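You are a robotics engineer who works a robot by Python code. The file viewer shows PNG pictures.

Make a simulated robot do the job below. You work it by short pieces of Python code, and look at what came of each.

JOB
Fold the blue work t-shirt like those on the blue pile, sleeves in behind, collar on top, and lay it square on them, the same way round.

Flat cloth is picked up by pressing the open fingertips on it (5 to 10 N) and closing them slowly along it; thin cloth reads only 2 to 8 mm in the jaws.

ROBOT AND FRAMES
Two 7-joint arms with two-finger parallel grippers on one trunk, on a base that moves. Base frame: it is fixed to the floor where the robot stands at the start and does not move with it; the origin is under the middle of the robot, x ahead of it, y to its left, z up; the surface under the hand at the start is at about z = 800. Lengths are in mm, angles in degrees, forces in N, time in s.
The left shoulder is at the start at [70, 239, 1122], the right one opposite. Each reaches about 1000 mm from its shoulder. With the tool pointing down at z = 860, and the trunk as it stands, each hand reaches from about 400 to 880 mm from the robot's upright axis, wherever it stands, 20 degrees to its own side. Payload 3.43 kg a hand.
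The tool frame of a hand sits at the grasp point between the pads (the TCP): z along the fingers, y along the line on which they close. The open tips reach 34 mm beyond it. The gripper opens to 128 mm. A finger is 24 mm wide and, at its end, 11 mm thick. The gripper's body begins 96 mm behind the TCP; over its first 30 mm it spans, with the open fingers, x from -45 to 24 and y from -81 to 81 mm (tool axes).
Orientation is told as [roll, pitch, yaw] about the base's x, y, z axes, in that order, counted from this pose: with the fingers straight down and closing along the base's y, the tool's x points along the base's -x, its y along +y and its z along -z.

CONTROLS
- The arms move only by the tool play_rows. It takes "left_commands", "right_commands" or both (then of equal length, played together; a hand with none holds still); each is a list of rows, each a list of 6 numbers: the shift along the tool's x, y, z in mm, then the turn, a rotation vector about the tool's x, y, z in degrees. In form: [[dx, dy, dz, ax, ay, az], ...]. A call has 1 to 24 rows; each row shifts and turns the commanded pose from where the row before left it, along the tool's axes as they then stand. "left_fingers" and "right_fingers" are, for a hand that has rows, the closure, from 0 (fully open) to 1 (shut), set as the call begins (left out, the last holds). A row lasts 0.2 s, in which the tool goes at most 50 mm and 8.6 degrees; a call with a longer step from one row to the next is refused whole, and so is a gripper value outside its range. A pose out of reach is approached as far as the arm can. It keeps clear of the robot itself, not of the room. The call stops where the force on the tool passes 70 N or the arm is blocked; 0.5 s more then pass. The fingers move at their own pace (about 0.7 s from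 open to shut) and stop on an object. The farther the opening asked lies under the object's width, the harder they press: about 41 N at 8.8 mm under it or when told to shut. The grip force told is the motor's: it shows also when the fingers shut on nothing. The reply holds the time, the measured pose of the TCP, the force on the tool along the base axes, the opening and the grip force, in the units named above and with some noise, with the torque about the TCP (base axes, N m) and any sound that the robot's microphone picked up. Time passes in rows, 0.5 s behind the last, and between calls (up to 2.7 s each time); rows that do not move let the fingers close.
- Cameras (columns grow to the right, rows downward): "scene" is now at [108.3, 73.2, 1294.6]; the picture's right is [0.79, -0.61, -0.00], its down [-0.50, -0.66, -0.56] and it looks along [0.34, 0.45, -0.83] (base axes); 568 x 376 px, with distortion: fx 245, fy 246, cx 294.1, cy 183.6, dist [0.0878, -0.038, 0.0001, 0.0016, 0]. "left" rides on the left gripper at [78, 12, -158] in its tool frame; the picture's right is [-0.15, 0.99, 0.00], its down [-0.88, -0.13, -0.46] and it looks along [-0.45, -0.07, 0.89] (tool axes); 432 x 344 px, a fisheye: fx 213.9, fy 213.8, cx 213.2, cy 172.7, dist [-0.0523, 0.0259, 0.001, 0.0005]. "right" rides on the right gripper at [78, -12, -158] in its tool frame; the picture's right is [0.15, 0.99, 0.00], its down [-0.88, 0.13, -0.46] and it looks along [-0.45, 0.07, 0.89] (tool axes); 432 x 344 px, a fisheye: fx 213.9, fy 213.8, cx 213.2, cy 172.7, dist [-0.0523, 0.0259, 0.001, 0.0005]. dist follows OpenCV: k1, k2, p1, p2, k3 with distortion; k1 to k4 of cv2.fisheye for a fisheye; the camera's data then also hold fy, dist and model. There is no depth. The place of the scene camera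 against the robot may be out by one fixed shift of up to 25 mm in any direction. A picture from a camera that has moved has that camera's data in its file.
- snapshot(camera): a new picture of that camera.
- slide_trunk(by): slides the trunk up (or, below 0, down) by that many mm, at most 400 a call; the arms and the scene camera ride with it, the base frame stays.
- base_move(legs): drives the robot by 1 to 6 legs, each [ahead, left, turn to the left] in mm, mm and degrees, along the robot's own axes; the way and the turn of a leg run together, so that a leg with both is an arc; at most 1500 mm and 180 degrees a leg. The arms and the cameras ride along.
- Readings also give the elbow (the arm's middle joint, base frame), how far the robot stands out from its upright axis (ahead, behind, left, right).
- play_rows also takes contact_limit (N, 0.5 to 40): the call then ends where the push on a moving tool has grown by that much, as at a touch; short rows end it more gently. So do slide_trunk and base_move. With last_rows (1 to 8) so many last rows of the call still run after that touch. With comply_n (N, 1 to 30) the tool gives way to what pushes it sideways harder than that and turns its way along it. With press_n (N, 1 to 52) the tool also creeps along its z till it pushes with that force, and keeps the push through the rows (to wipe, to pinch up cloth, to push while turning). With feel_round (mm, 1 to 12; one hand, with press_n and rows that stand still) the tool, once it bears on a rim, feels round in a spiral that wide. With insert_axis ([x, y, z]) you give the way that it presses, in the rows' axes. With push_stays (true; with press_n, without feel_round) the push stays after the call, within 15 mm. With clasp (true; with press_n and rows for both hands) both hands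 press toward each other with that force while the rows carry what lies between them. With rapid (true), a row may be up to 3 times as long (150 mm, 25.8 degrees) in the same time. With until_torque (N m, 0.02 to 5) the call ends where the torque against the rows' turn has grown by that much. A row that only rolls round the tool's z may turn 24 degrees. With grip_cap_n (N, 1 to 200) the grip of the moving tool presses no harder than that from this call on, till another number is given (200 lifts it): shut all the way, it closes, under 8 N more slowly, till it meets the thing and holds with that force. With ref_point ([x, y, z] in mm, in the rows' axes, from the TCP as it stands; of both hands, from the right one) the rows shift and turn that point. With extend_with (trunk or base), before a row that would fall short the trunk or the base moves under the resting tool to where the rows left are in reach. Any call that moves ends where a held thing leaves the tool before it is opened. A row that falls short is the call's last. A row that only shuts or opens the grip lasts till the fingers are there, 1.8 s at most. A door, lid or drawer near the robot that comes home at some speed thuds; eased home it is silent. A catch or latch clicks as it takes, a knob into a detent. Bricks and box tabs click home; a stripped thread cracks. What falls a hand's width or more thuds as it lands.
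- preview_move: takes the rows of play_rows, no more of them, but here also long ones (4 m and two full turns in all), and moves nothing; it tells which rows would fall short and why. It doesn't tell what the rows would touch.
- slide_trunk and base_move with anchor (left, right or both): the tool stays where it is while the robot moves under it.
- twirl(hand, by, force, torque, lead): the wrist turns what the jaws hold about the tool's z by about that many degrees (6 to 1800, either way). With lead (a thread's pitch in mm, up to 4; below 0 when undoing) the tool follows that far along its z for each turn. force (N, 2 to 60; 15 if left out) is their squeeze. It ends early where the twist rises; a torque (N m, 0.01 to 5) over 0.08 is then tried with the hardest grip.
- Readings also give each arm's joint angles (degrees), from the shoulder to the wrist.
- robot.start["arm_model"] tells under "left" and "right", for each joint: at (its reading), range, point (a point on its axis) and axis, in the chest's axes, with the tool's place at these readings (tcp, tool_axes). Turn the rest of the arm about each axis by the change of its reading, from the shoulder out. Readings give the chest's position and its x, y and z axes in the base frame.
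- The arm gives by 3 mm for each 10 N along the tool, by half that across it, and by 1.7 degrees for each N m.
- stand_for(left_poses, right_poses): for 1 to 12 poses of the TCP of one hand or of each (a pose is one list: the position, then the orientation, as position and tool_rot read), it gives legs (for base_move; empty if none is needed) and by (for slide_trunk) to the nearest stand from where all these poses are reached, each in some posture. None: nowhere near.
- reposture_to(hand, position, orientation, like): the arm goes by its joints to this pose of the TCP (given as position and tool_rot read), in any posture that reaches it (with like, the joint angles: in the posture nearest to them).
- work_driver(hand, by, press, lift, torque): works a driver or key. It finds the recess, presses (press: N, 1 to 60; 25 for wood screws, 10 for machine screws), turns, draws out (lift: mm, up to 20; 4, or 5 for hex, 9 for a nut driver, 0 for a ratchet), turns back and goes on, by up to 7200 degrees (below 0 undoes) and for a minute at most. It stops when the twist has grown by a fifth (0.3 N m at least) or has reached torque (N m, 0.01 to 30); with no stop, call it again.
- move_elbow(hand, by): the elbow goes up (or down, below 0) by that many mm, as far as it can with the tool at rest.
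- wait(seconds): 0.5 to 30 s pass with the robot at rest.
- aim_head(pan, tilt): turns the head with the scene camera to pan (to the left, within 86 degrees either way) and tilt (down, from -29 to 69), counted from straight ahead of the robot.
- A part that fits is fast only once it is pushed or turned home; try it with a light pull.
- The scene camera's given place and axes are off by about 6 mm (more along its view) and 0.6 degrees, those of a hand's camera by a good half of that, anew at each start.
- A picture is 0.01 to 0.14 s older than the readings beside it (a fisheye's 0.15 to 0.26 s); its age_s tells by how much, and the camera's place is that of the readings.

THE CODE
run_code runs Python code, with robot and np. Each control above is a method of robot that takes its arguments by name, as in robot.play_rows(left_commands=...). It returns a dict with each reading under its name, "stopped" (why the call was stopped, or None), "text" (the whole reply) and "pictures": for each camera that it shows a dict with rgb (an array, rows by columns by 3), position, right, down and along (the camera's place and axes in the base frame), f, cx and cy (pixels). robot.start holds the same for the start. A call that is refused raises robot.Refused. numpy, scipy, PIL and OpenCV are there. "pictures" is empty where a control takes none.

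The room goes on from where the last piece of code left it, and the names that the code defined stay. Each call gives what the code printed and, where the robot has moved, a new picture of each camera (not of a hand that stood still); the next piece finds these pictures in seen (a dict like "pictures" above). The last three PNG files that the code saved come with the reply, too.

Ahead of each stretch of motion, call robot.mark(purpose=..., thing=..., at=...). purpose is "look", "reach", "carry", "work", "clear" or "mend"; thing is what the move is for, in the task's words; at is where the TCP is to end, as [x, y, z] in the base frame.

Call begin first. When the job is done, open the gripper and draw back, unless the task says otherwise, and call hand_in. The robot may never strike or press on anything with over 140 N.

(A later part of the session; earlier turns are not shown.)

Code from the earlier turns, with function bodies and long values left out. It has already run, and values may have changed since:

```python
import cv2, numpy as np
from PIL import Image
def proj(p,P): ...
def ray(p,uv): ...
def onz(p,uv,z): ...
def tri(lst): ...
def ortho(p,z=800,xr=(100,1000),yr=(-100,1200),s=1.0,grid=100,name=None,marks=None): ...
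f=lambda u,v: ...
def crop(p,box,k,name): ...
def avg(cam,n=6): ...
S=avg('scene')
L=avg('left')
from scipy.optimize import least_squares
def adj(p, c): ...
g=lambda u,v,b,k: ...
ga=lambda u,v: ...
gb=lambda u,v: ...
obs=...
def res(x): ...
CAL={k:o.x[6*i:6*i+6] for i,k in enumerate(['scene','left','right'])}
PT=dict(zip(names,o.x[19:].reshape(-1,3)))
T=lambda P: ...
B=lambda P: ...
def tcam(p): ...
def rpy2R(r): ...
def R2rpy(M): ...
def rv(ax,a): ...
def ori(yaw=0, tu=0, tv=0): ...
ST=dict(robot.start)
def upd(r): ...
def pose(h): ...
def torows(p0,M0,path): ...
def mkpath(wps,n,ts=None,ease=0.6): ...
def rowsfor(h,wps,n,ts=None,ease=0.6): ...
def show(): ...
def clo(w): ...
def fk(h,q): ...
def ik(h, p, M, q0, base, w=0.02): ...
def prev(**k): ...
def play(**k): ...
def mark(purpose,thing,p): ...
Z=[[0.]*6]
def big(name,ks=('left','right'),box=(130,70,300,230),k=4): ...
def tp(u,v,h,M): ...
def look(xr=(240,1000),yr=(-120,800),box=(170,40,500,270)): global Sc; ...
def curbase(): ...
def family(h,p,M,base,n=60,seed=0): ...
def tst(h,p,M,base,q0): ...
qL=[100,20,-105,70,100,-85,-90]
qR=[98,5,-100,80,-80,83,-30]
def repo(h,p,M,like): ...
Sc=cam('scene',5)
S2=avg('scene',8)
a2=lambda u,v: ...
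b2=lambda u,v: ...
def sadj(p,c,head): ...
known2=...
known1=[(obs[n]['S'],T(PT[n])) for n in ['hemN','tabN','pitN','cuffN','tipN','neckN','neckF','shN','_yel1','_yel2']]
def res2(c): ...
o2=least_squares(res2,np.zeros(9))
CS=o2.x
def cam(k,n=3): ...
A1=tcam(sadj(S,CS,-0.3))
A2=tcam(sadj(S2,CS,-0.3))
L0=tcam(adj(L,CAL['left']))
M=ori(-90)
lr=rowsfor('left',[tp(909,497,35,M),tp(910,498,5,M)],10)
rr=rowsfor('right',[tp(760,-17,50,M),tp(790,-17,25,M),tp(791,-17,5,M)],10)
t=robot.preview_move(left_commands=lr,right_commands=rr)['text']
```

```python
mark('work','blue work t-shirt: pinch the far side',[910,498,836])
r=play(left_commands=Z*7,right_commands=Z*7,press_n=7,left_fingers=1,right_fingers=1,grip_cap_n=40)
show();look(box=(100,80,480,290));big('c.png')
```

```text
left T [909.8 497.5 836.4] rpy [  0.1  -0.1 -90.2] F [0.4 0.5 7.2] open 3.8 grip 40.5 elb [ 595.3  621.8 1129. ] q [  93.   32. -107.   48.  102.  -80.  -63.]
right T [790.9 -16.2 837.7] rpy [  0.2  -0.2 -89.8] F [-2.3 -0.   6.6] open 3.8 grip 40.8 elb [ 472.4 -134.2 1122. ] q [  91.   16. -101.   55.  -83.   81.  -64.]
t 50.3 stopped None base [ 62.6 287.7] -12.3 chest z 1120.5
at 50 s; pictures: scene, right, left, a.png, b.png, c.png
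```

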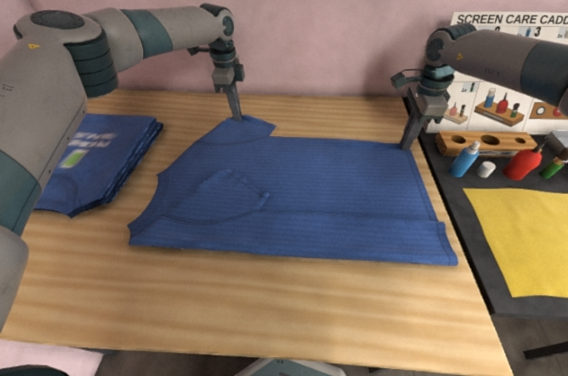

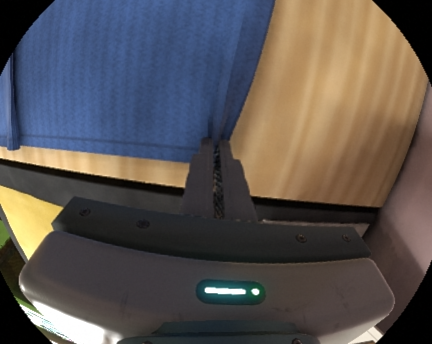

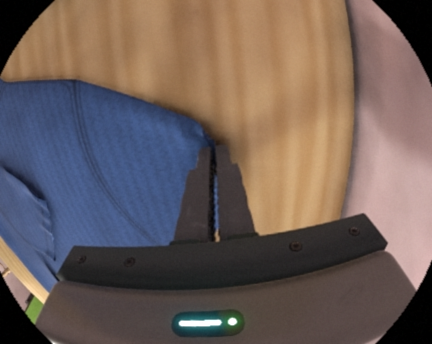

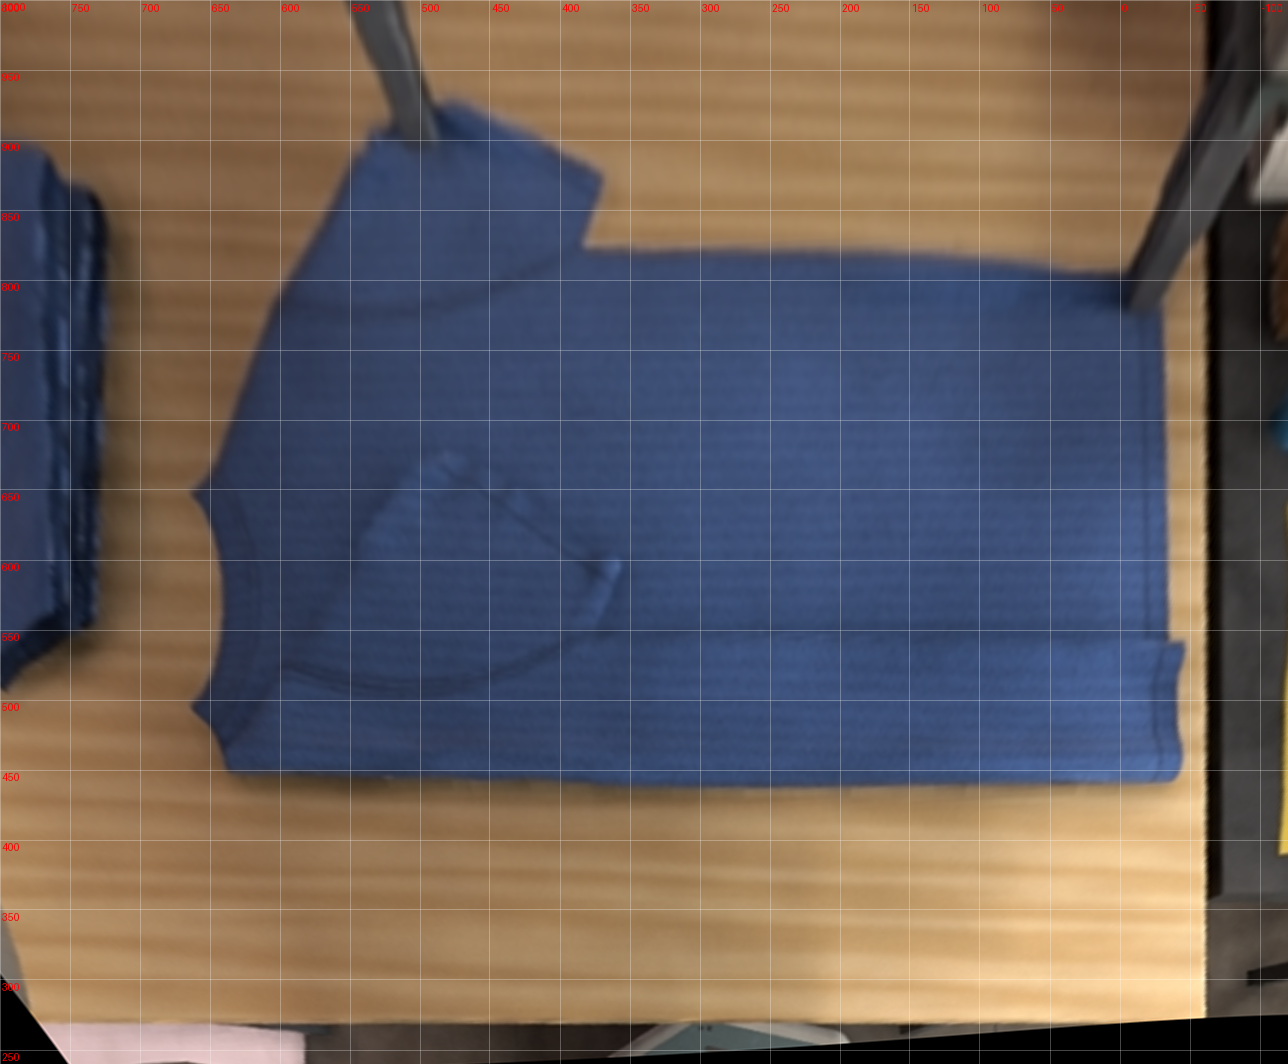

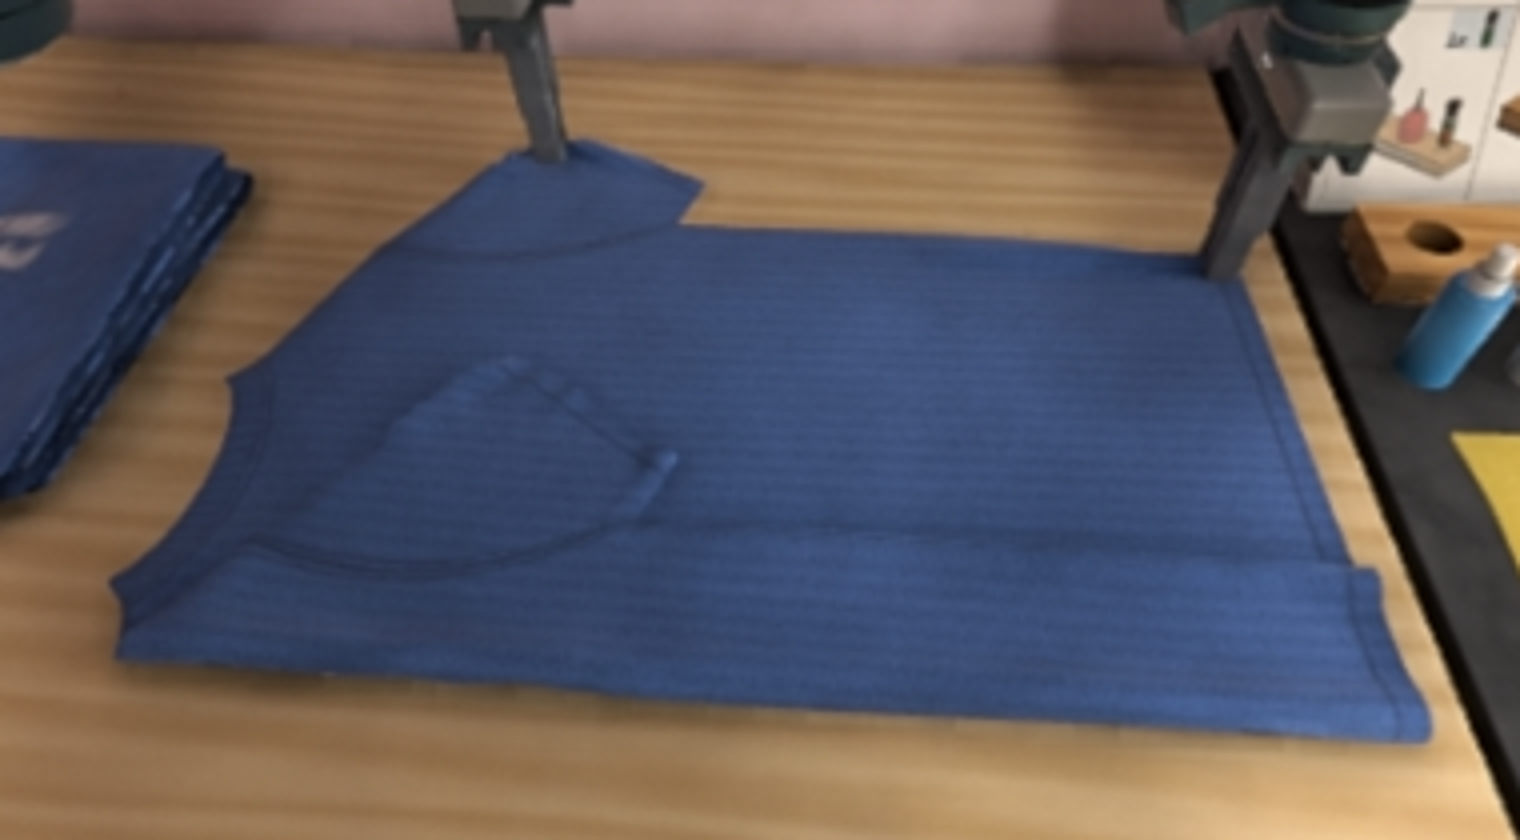

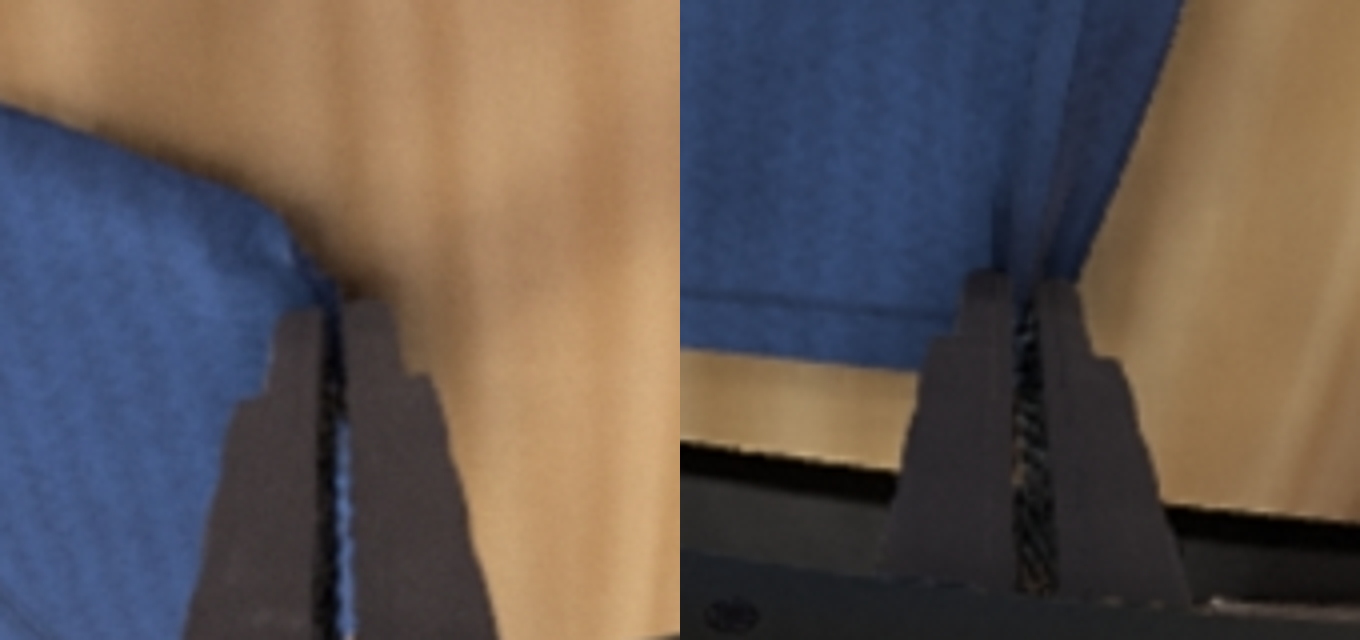

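```python
wl=[tp(885,498,62,ori(-90,0)),tp(805,498,142,ori(-90,8)),tp(714,498,168,ori(-90,14)),tp(620,498,142,ori(-90,14)),tp(555,498,75,ori(-90,11)),tp(530,498,22,ori(-90,8))]
wr=[tp(784,-16,24,ori(-90,0)),tp(755,-16,54,ori(-90,8)),tp(717,-16,66,ori(-90,16)),tp(683,-16,58,ori(-90,25)),tp(658,-16,36,ori(-90,33)),tp(648,-16,18,ori(-90,38))]
ts=[0,0.8,2,3,4,5,5.6]
lr=rowsfor('left',wl,24,ts,0.5);rr=rowsfor('right',wr,24,ts,0.5)
t=robot.preview_move(left_commands=lr,right_commands=rr)['text'];print(t)
if 'every row' in t:
    mark('work','blue work t-shirt: fold the far side in',wl[-1][0])
    r=play(left_commands=lr,right_commands=rr);show();look(box=(100,80,480,290))
    Lc=cam('left');Rc=cam('right');ortho(Lc,z=810,xr=(400,800),yr=(330,720),s=2.2,grid=20,name='c.png')
```

```text
every row is in reach
left T [525.2 497.5 855.2] rpy [  7.9   0.1 -89.8] F [ 0.5 -0.3  0.1] open 3.6 grip 41.0 elb [ 464.   826.6 1163. ] q [ 105.   64. -115.  144.   76.  -79.    3.]
right T [627.5 -16.1 844. ] rpy [ 37.8   0.4 -90.3] F [0.4 1.4 0.3] open 3.8 grip 40.7 elb [ 330.9 -309.6 1111. ] q [  90.   46. -106.  126. -138.   67.   -9.]
t 56.3 stopped None base [ 62.6 287.7] -12.3 chest z 1122.1
at 56 s; pictures: scene, right, left, a.png, b.png, c.png
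```

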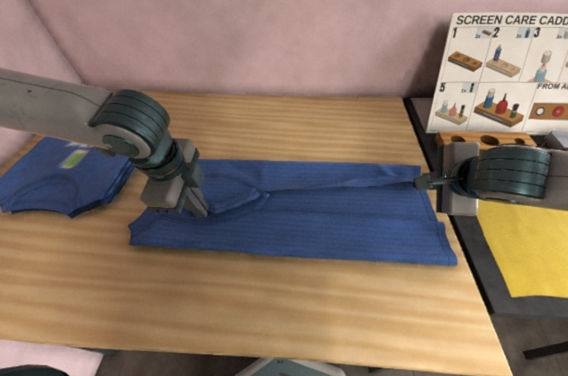

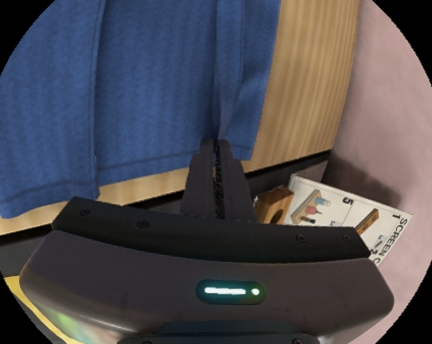

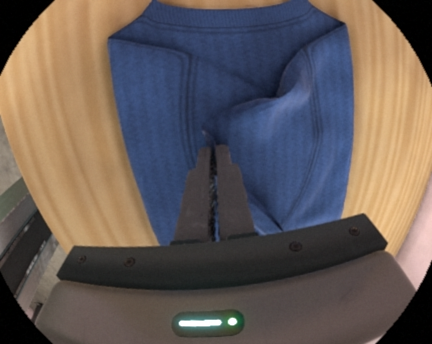

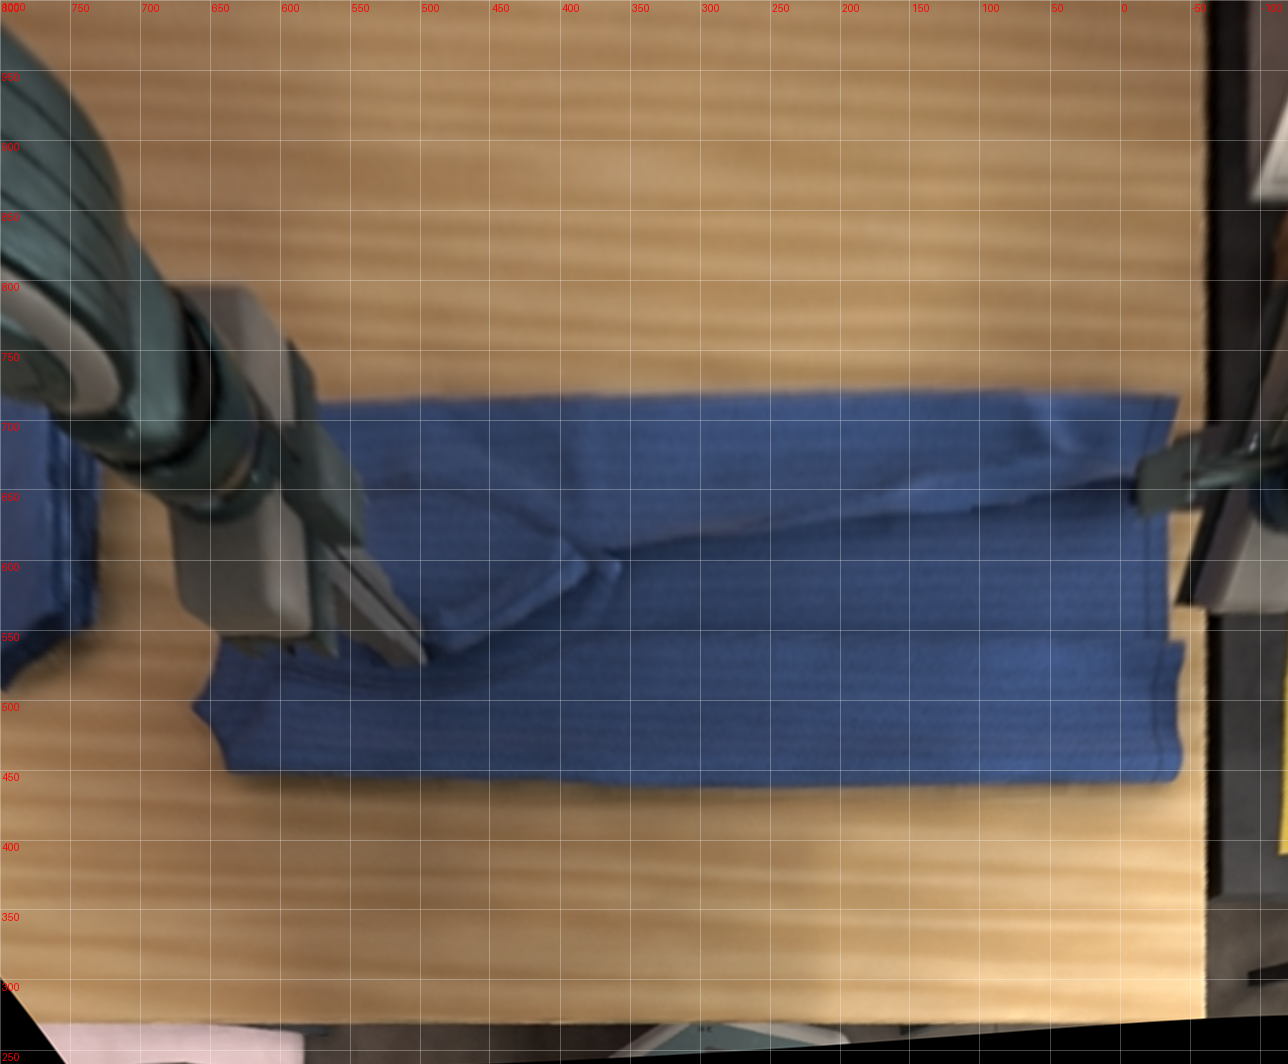

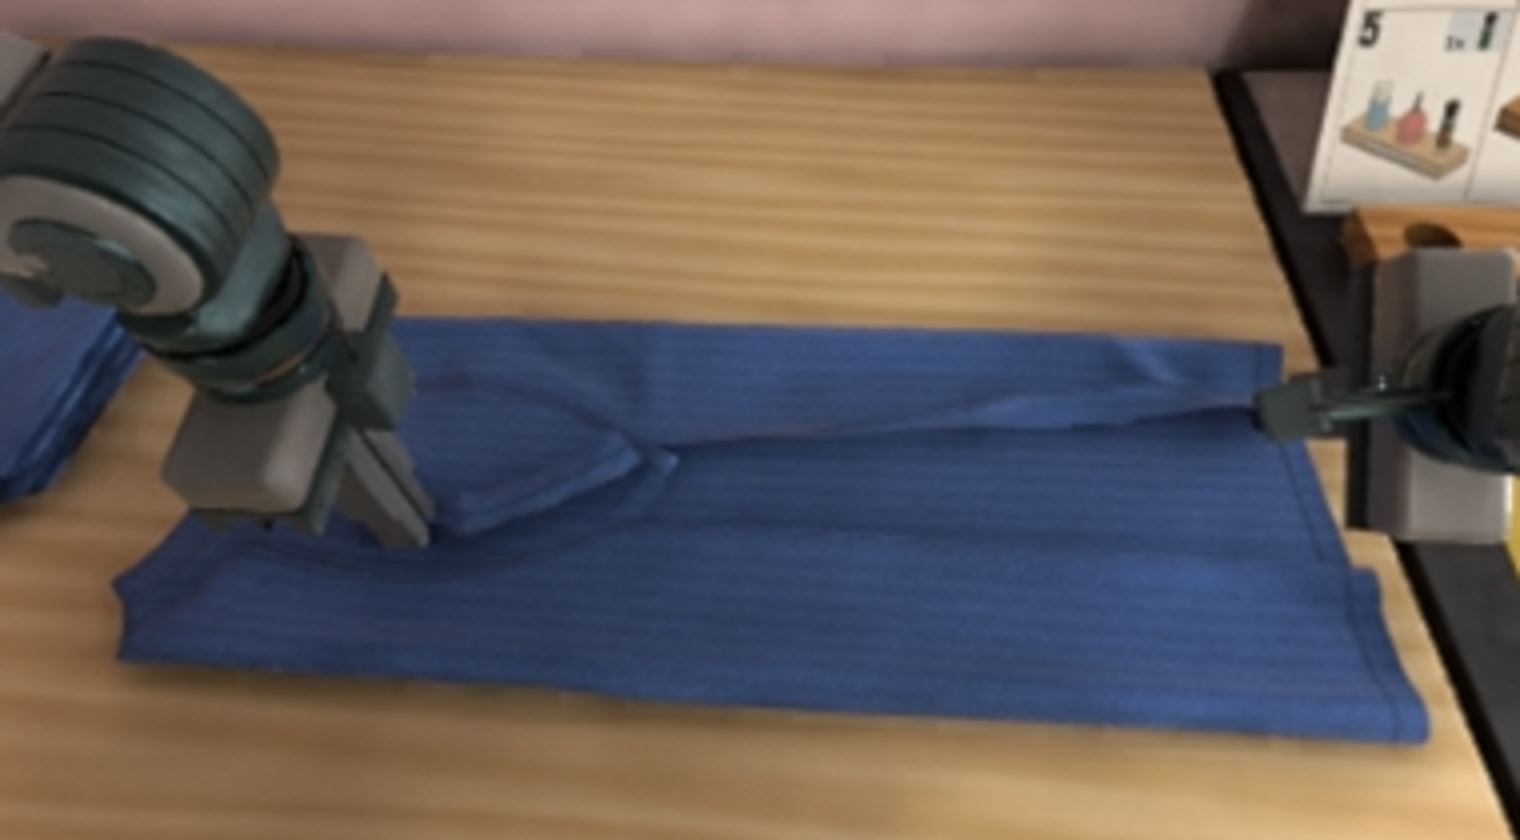

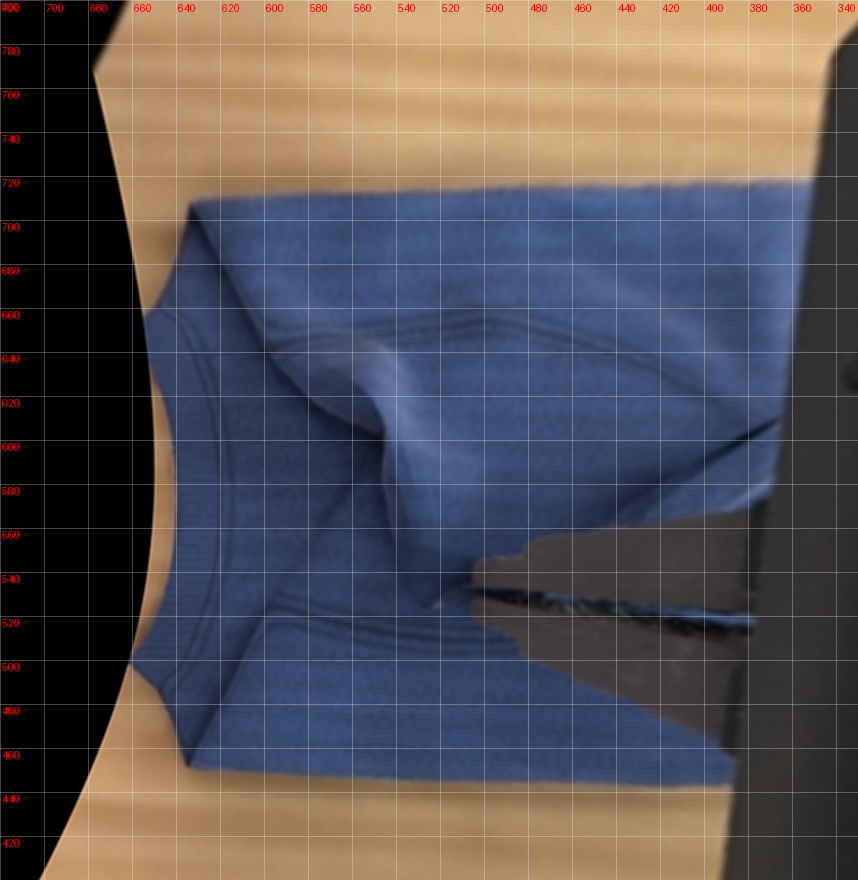

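```python
Lc=cam('left',6)
def cropg(p,box,k,name,gain=1.6):
    I=Image.fromarray(np.clip((p['rgb'].astype(float)-20)*gain,0,255).astype(np.uint8)).crop(box); I.resize((I.width*k,I.height*k),Image.BICUBIC).save(name)
cropg(Lc,(150,10,370,250),5,'a.png');cropg(Sc,(170,150,300,240),10,'b.png',2.0)
```

```text
at 56 s; pictures: a.png, b.png
```

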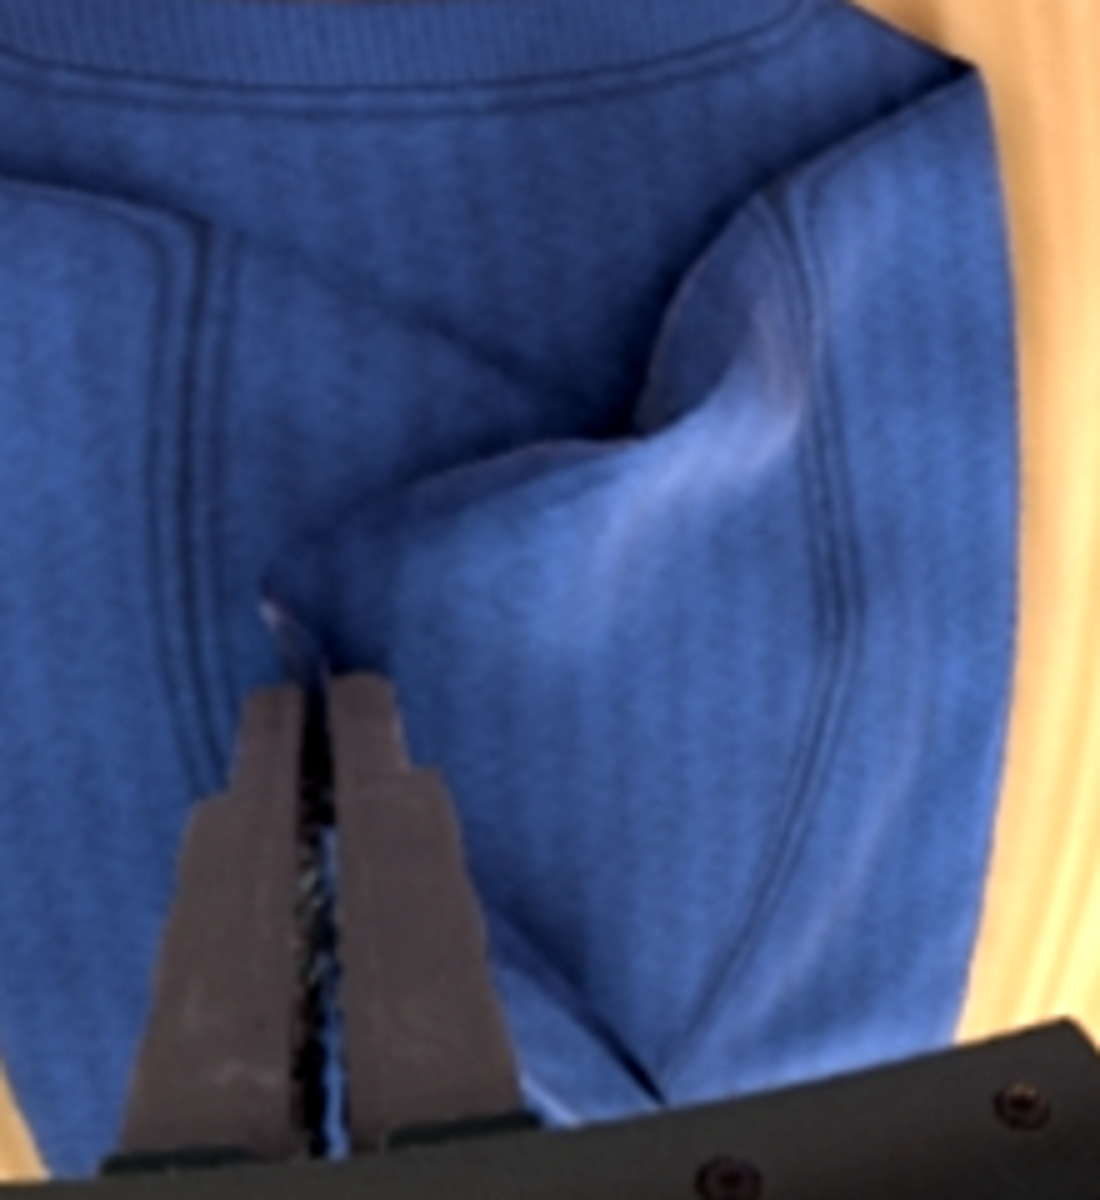

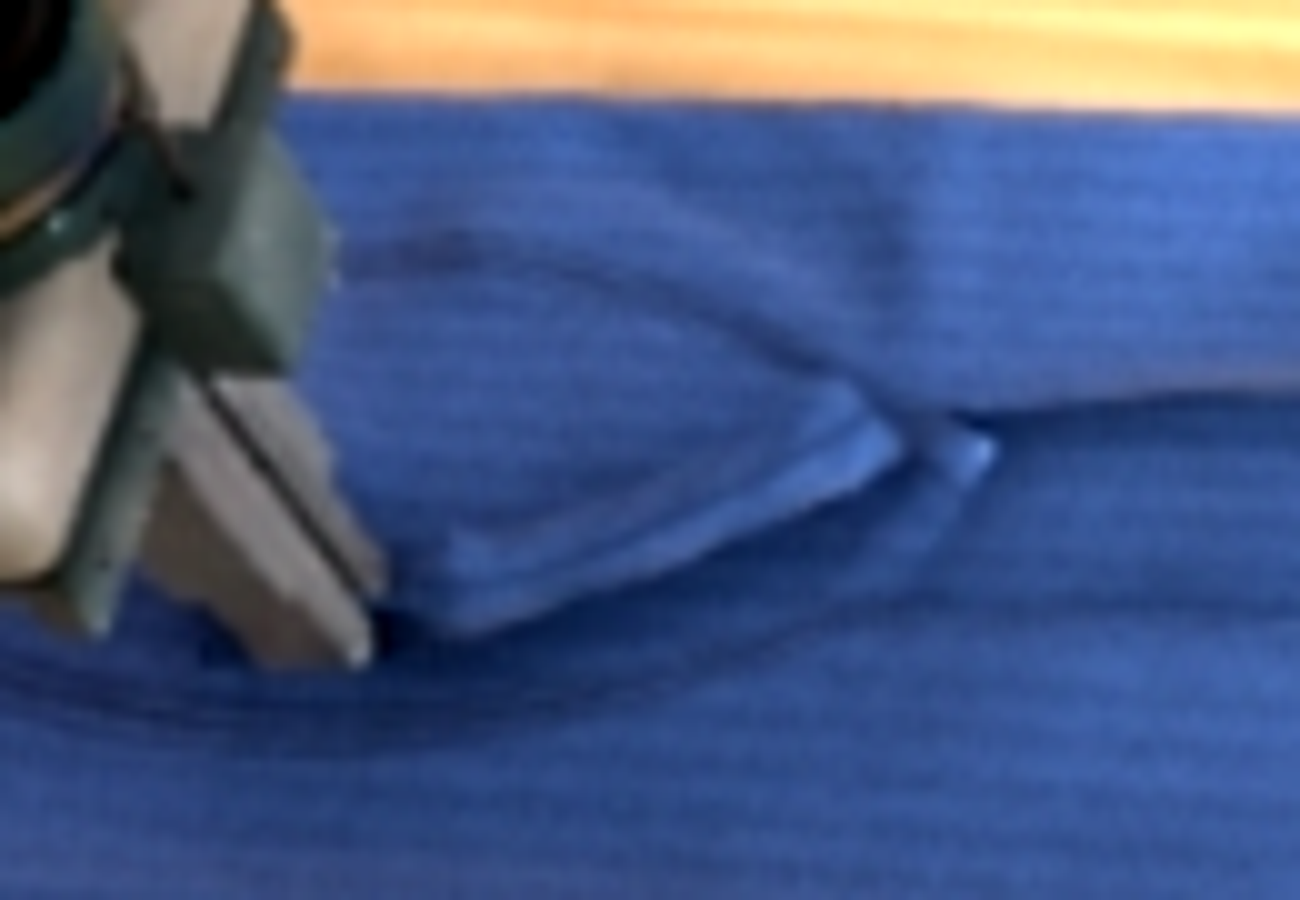

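```python
wl=[tp(528,498,20,ori(-90,6)),tp(512,498,16,ori(-90,-2)),tp(462,498,16,ori(-90,-13)),tp(455,498,45,ori(-90,-15))]
wr=[tp(645,-16,22,ori(-90,35)),tp(628,-16,16,ori(-90,14)),tp(580,-16,8,ori(-90,0)),tp(565,-16,40,ori(-90,0))]
ts=[0,1.2,2.2,3.6,4.4]
lr=rowsfor('left',wl,14,ts,0.2);rr=rowsfor('right',wr,14,ts,0.2)
t=robot.preview_move(left_commands=lr,right_commands=rr)['text'];print(t)
if 'every row' in t:
    mark('clear','blue work t-shirt: let go of the far side',wl[-1][0])
    r=play(left_commands=lr,right_commands=rr,left_fingers=clo(30),right_fingers=clo(30));show();look(box=(100,80,480,290))
    Lc=cam('left',5);cropg(Lc,(120,0,400,250),4,'c.png')
```

```text
every row is in reach
left T [463.9 499.  879.9] rpy [-15.   -0.1 -90.1] F [ 0.5 -0.6 -0.5] open 29.6 grip 0.0 elb [ 462.  827. 1170.] q [ 107.   64. -113.  139.  104.  -81.   -7.]
right T [564.9 -16.  876.3] rpy [  0.3  -0.2 -89.8] F [-0.6 -0.5 -0.8] open 29.6 grip 0.0 elb [ 360.4 -281.1 1177. ] q [ 101.   40. -106.  113.  -86.   79.  -31.]
t 59.6 stopped None base [ 62.6 287.7] -12.3 chest z 1119.8
at 60 s; pictures: scene, right, left, a.png, b.png, c.png
```

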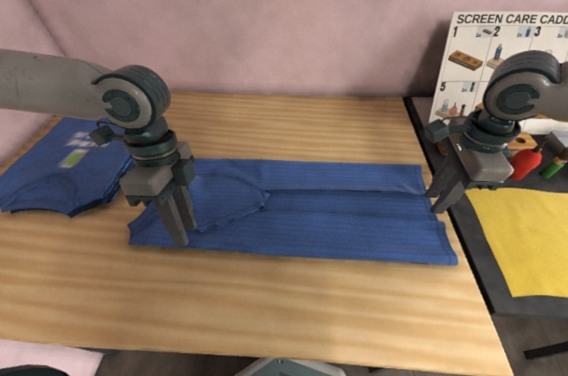

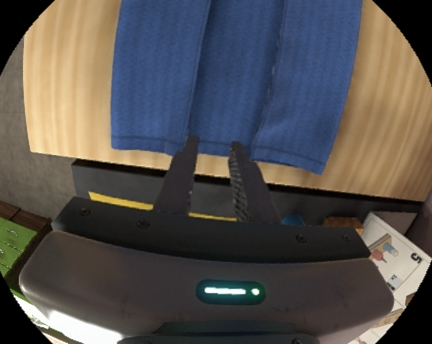

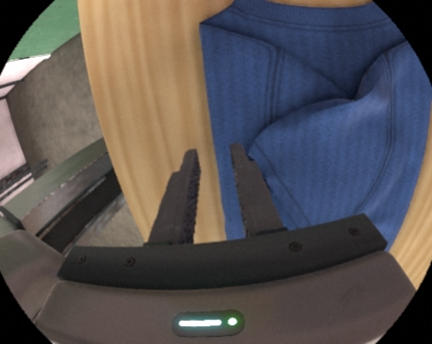

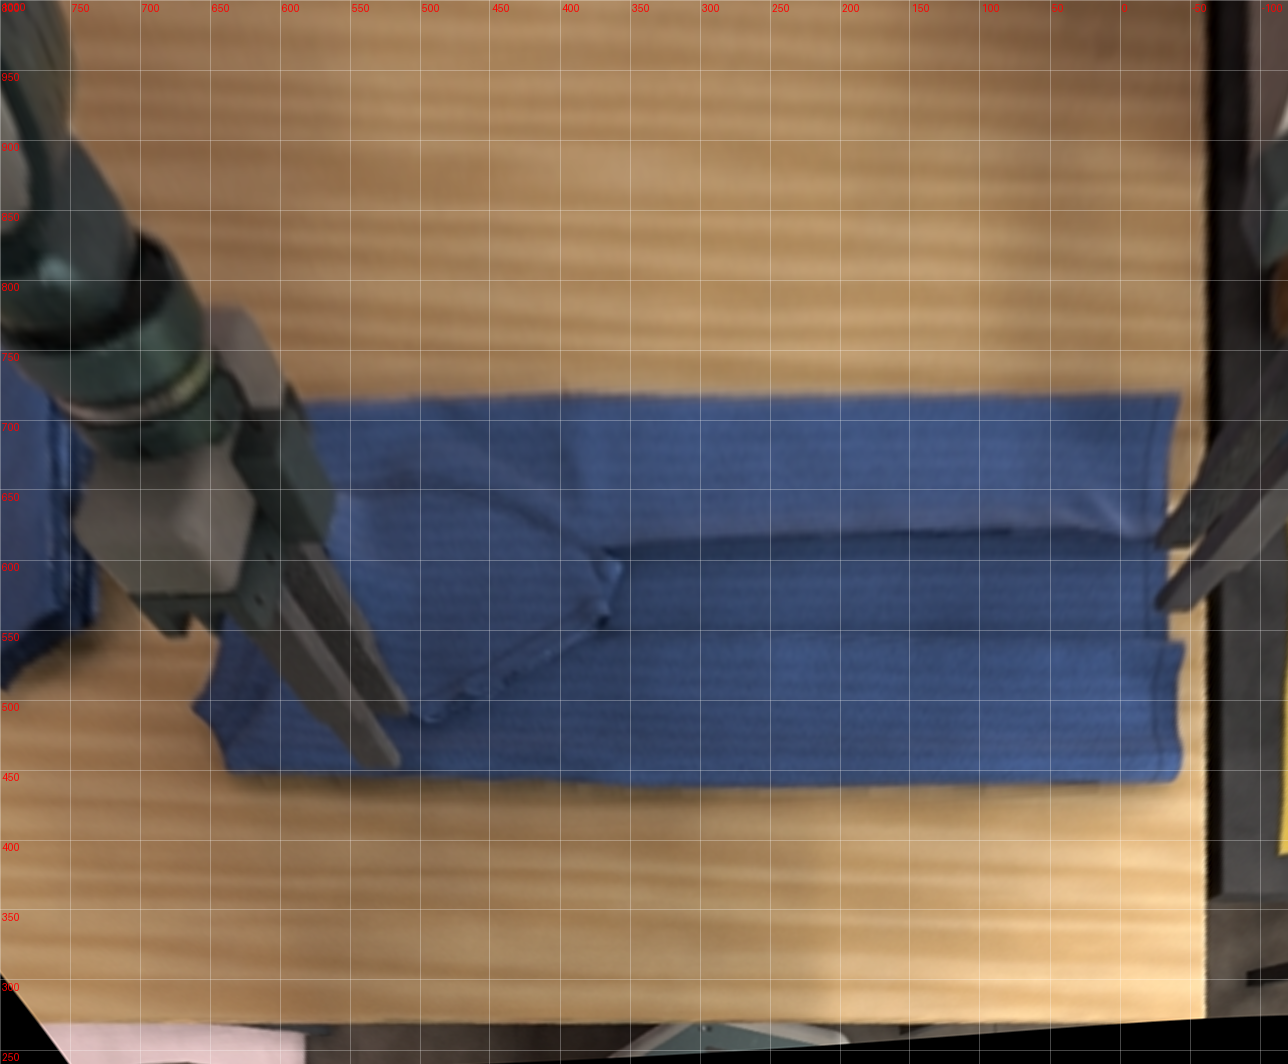

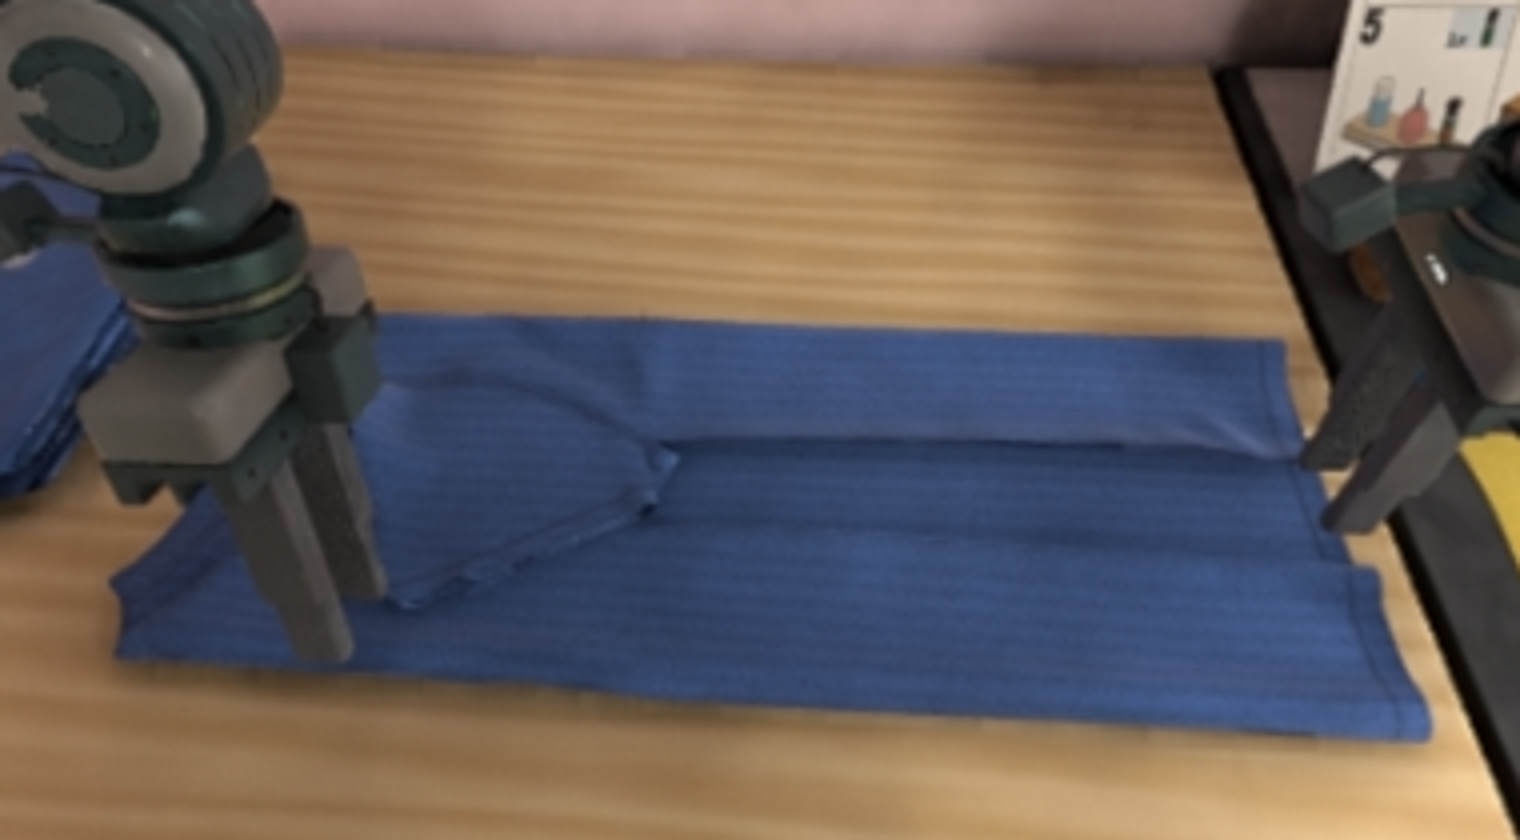

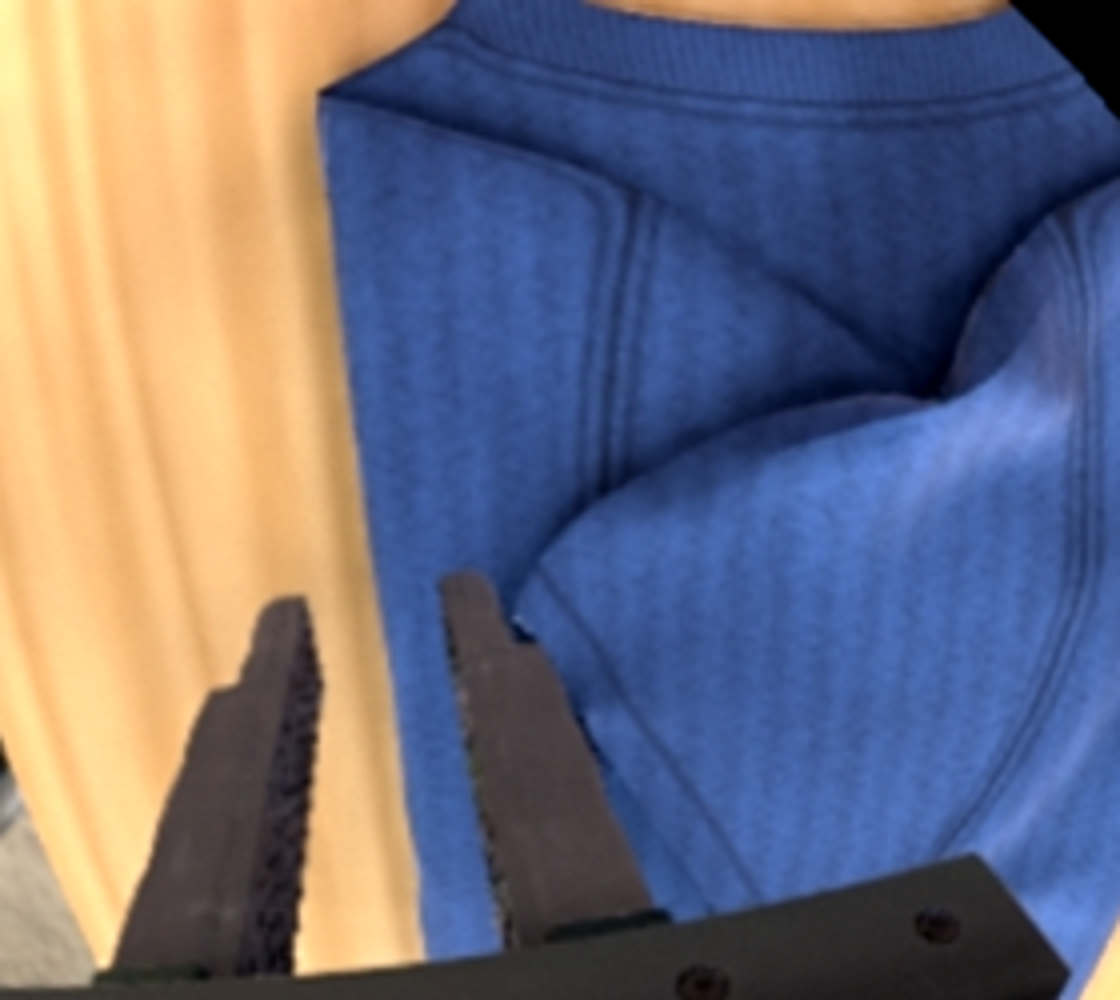

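```python
def segd(a,b,c,d):
    s=np.linspace(0,1,25)[:,None]; P=a+(b-a)*s;Q=c+(d-c)*s; return np.min(np.linalg.norm(P[:,None]-Q[None],axis=2))
def caps(p,M,pts):
    p=np.array(p,float);z=M[:,2]
    return [(pts[1],pts[3],65),(pts[3],pts[5],50),(pts[5],p-130*z,48),(p-125*z-55*M[:,1]-10*M[:,0],p-125*z+55*M[:,1]-10*M[:,0],38),(p-165*z+80*M[:,0],p-170*z,22)]
def both(nm,l,r,base,ql=None,qr=None):
    a=tst('left',l[0],l[1],base,qL if ql is None else ql);b=tst('right',r[0],r[1],base,qR if qr is None else qr)
    gap=min(segd(x[0],x[1],y[0],y[1])-x[2]-y[2] for x in caps(*l,a[2]) for y in caps(*r,b[2]))
    print(nm,'L',np.round(a[0]),round(a[1]),'elb',np.round(a[2][3]),'R',np.round(b[0]),round(b[1]),'elb',np.round(b[2][3]),'gap',round(gap)); return a[0],b[0]
b1=curbase()
both('start',tp(675,-8,3,ori(0)),tp(483,-8,3,ori(0)),b1)
for b in (b1,(62,400,15,1121),(62,430,15,1121),(40,420,10,1121)):
    print(b)
    both(' top',tp(675,270,280,ori(0,0,-10)),tp(483,270,280,ori(0,0,-10)),b)
    both(' end',tp(675,560,30,ori(0,0,-20)),tp(483,560,30,ori(0,0,-20)),b)
    both(' brush',tp(675,630,20,ori(0,0,0)),tp(483,630,20,ori(0,0,0)),b)
    both(' pick',tp(490,310,10,ori(0,-15,0)),tp(670,310,10,ori(0,-15,0)),b)
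# torso underside
Lc=cam('left');crop(Lc,(0,130,150,300),5,'a.png')
```

```text
start L [  99.  -13. -118.   54.  116.  -72.   73.] 0 elb [ 552.  293. 1168.] R [  98.   44. -108.  127.  -93.   77. -110.] 0 elb [ 339. -304. 1155.] gap 42
(np.float64(62.57860841777566), np.float64(287.6755772888875), -12.3, 1119.8)
 top L [ 144.   18. -142.   94.  150.  -62.   49.] 0 elb [ 461.  562. 1442.] R [112.  -0. -77. 101. -65. 108. -87.] 0 elb [ 471.  -16. 1288.] gap 42
 end L [ 104.   73. -113.  106.  107.  -66.   40.] 0 elb [ 417.  863. 1147.] R [ 86. -20. -90.  90. -94.  88. -83.] 132 elb [ 499.  127. 1092.] gap 47
 brush L [ 102.   71. -110.  108.   91.  -81.   48.] 0 elb [ 428.  855. 1145.] R [  81.  -20.  -90.   89. -100.   73.  -83.] 116 elb [ 495.  127. 1062.] gap 46
 pick L [ 124.   17. -144.  123.  126.  -40.   79.] 0 elb [ 555.  529. 1331.] R [  88.  -12.  -95.   52.  -77.   94. -128.] 0 elb [ 508.   66. 1101.] gap 24
(62, 400, 15, 1121)
 top L [116. -20. -95.  48. 124. -88.  54.] 0 elb [ 453.  567. 1295.] R [115.  44. -77. 130. -53. 110. -73.] 0 elb [ 549.   -5. 1268.] gap 42
 end L [ 108.   15. -127.   86.  133.  -49.   32.] 0 elb [ 436.  837. 1238.] R [  96.   -2. -102.   99.  -77.   95.  -66.] 0 elb [ 590.  341. 1161.] gap 36
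 brush L [ 103.   17. -117.   86.  106.  -69.   48.] 0 elb [ 440.  845. 1207.] R [  95.    1. -100.  103.  -87.   79.  -64.] 0 elb [ 599.  319. 1155.] gap 38
 pick L [ 113.  -20. -122.   88.  136.  -58.   67.] 0 elb [ 468.  576. 1261.] R [  90.   43.  -98.   96.  -77.   88. -113.] 0 elb [ 586.   12. 1118.] gap 24
(62, 430, 15, 1121)
 top L [115. -20. -90.  51. 119. -87.  58.] 16 elb [ 457.  598. 1286.] R [115.  49. -76. 131. -52. 112. -76.] 0 elb [ 534.   -6. 1260.] gap 42
 end L [ 110.   12. -129.   86.  135.  -46.   33.] 0 elb [ 445.  842. 1246.] R [  97.    2. -103.  104.  -78.   94.  -64.] 0 elb [ 599.  345. 1165.] gap 41
 brush L [ 104.   13. -117.   85.  107.  -68.   50.] 0 elb [ 450.  853. 1211.] R [  95.    5. -101.  108.  -88.   79.  -63.] 0 elb [ 607.  322. 1157.] gap 42
 pick L [ 105.  -20. -114.   84.  126.  -67.   74.] 0 elb [ 482.  607. 1214.] R [  91.   46.  -98.   97.  -77.   88. -115.] 0 elb [ 574.   19. 1120.] gap 24
(40, 420, 10, 1121)
 top L [ 119.  -19. -105.   43.  132.  -86.   50.] 0 elb [ 441.  557. 1305.] R [113.  42. -78. 125. -58. 112. -81.] 0 elb [ 501.  -10. 1263.] gap 39
 end L [ 109.   18. -129.   86.  133.  -48.   34.] 0 elb [ 441.  843. 1239.] R [  96.   -4. -103.   95.  -78.   95.  -72.] 0 elb [ 556.  331. 1162.] gap 39
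 brush L [ 104.   20. -118.   86.  106.  -69.   50.] 0 elb [ 446.  851. 1206.] R [  95.   -1. -100.   99.  -87.   79.  -70.] 0 elb [ 564.  307. 1153.] gap 41
 pick L [ 116.  -20. -128.   85.  144.  -56.   62.] 0 elb [ 455.  561. 1275.] R [  90.   36.  -97.   87.  -77.   90. -120.] 0 elb [ 549.   34. 1115.] gap 24
at 60 s; pictures: a.png
```

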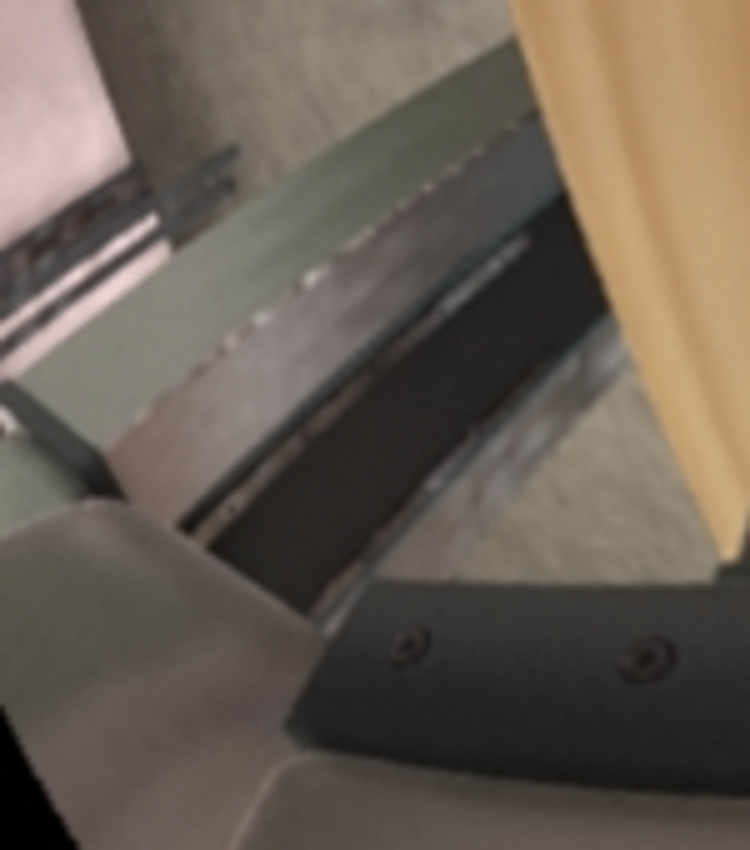

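```python
M=ori(0)
wl=[tp(560,400,85,ori(-72,-8)),tp(670,110,80,ori(-15)),tp(676,-5,40,M)]
wr=[tp(520,-12,50,ori(-45)),tp(482,-8,40,M)]
lr=rowsfor('left',wl,20);rr=rowsfor('right',wr,16)+Z*4
t=robot.preview_move(left_commands=lr,right_commands=rr)['text'];print(t)
if 'every row' in t:
    mark('reach','blue work t-shirt: hem',wl[-1][0])
    r=play(left_commands=lr,right_commands=rr,left_fingers=clo(50),right_fingers=clo(50));show();look(box=(100,80,480,290))
    Lc=cam('left');Rc=cam('right')
    i1=ortho(Lc,z=806,xr=(400,760),yr=(-90,130),s=2.6,grid=20);i2=ortho(Rc,z=806,xr=(400,760),yr=(-90,130),s=2.6,grid=20)
    Image.fromarray(np.hstack([np.array(i1),np.array(i2)])).save('c.png')
```

```text
every row is in reach
left T [676.4  -5.6 875.8] rpy [0.1 0.2 0.1] F [-0.1 -0.5 -0.3] open 49.6 grip 0.1 elb [ 557.2  307.9 1183. ] q [ 100.  -11. -112.   56.  112.  -76.   75.]
right T [481.6  -7.3 876.5] rpy [ 0.   0.1 -0.4] F [-0.1 -0.1 -0.9] open 49.8 grip 0.0 elb [ 332.9 -304.9 1172. ] q [ 100.   45. -104.  128.  -89.   80. -110.]
t 65.1 stopped None base [ 62.6 287.7] -12.3 chest z 1121.8
at 65 s; pictures: scene, right, left, a.png, b.png, c.png
```

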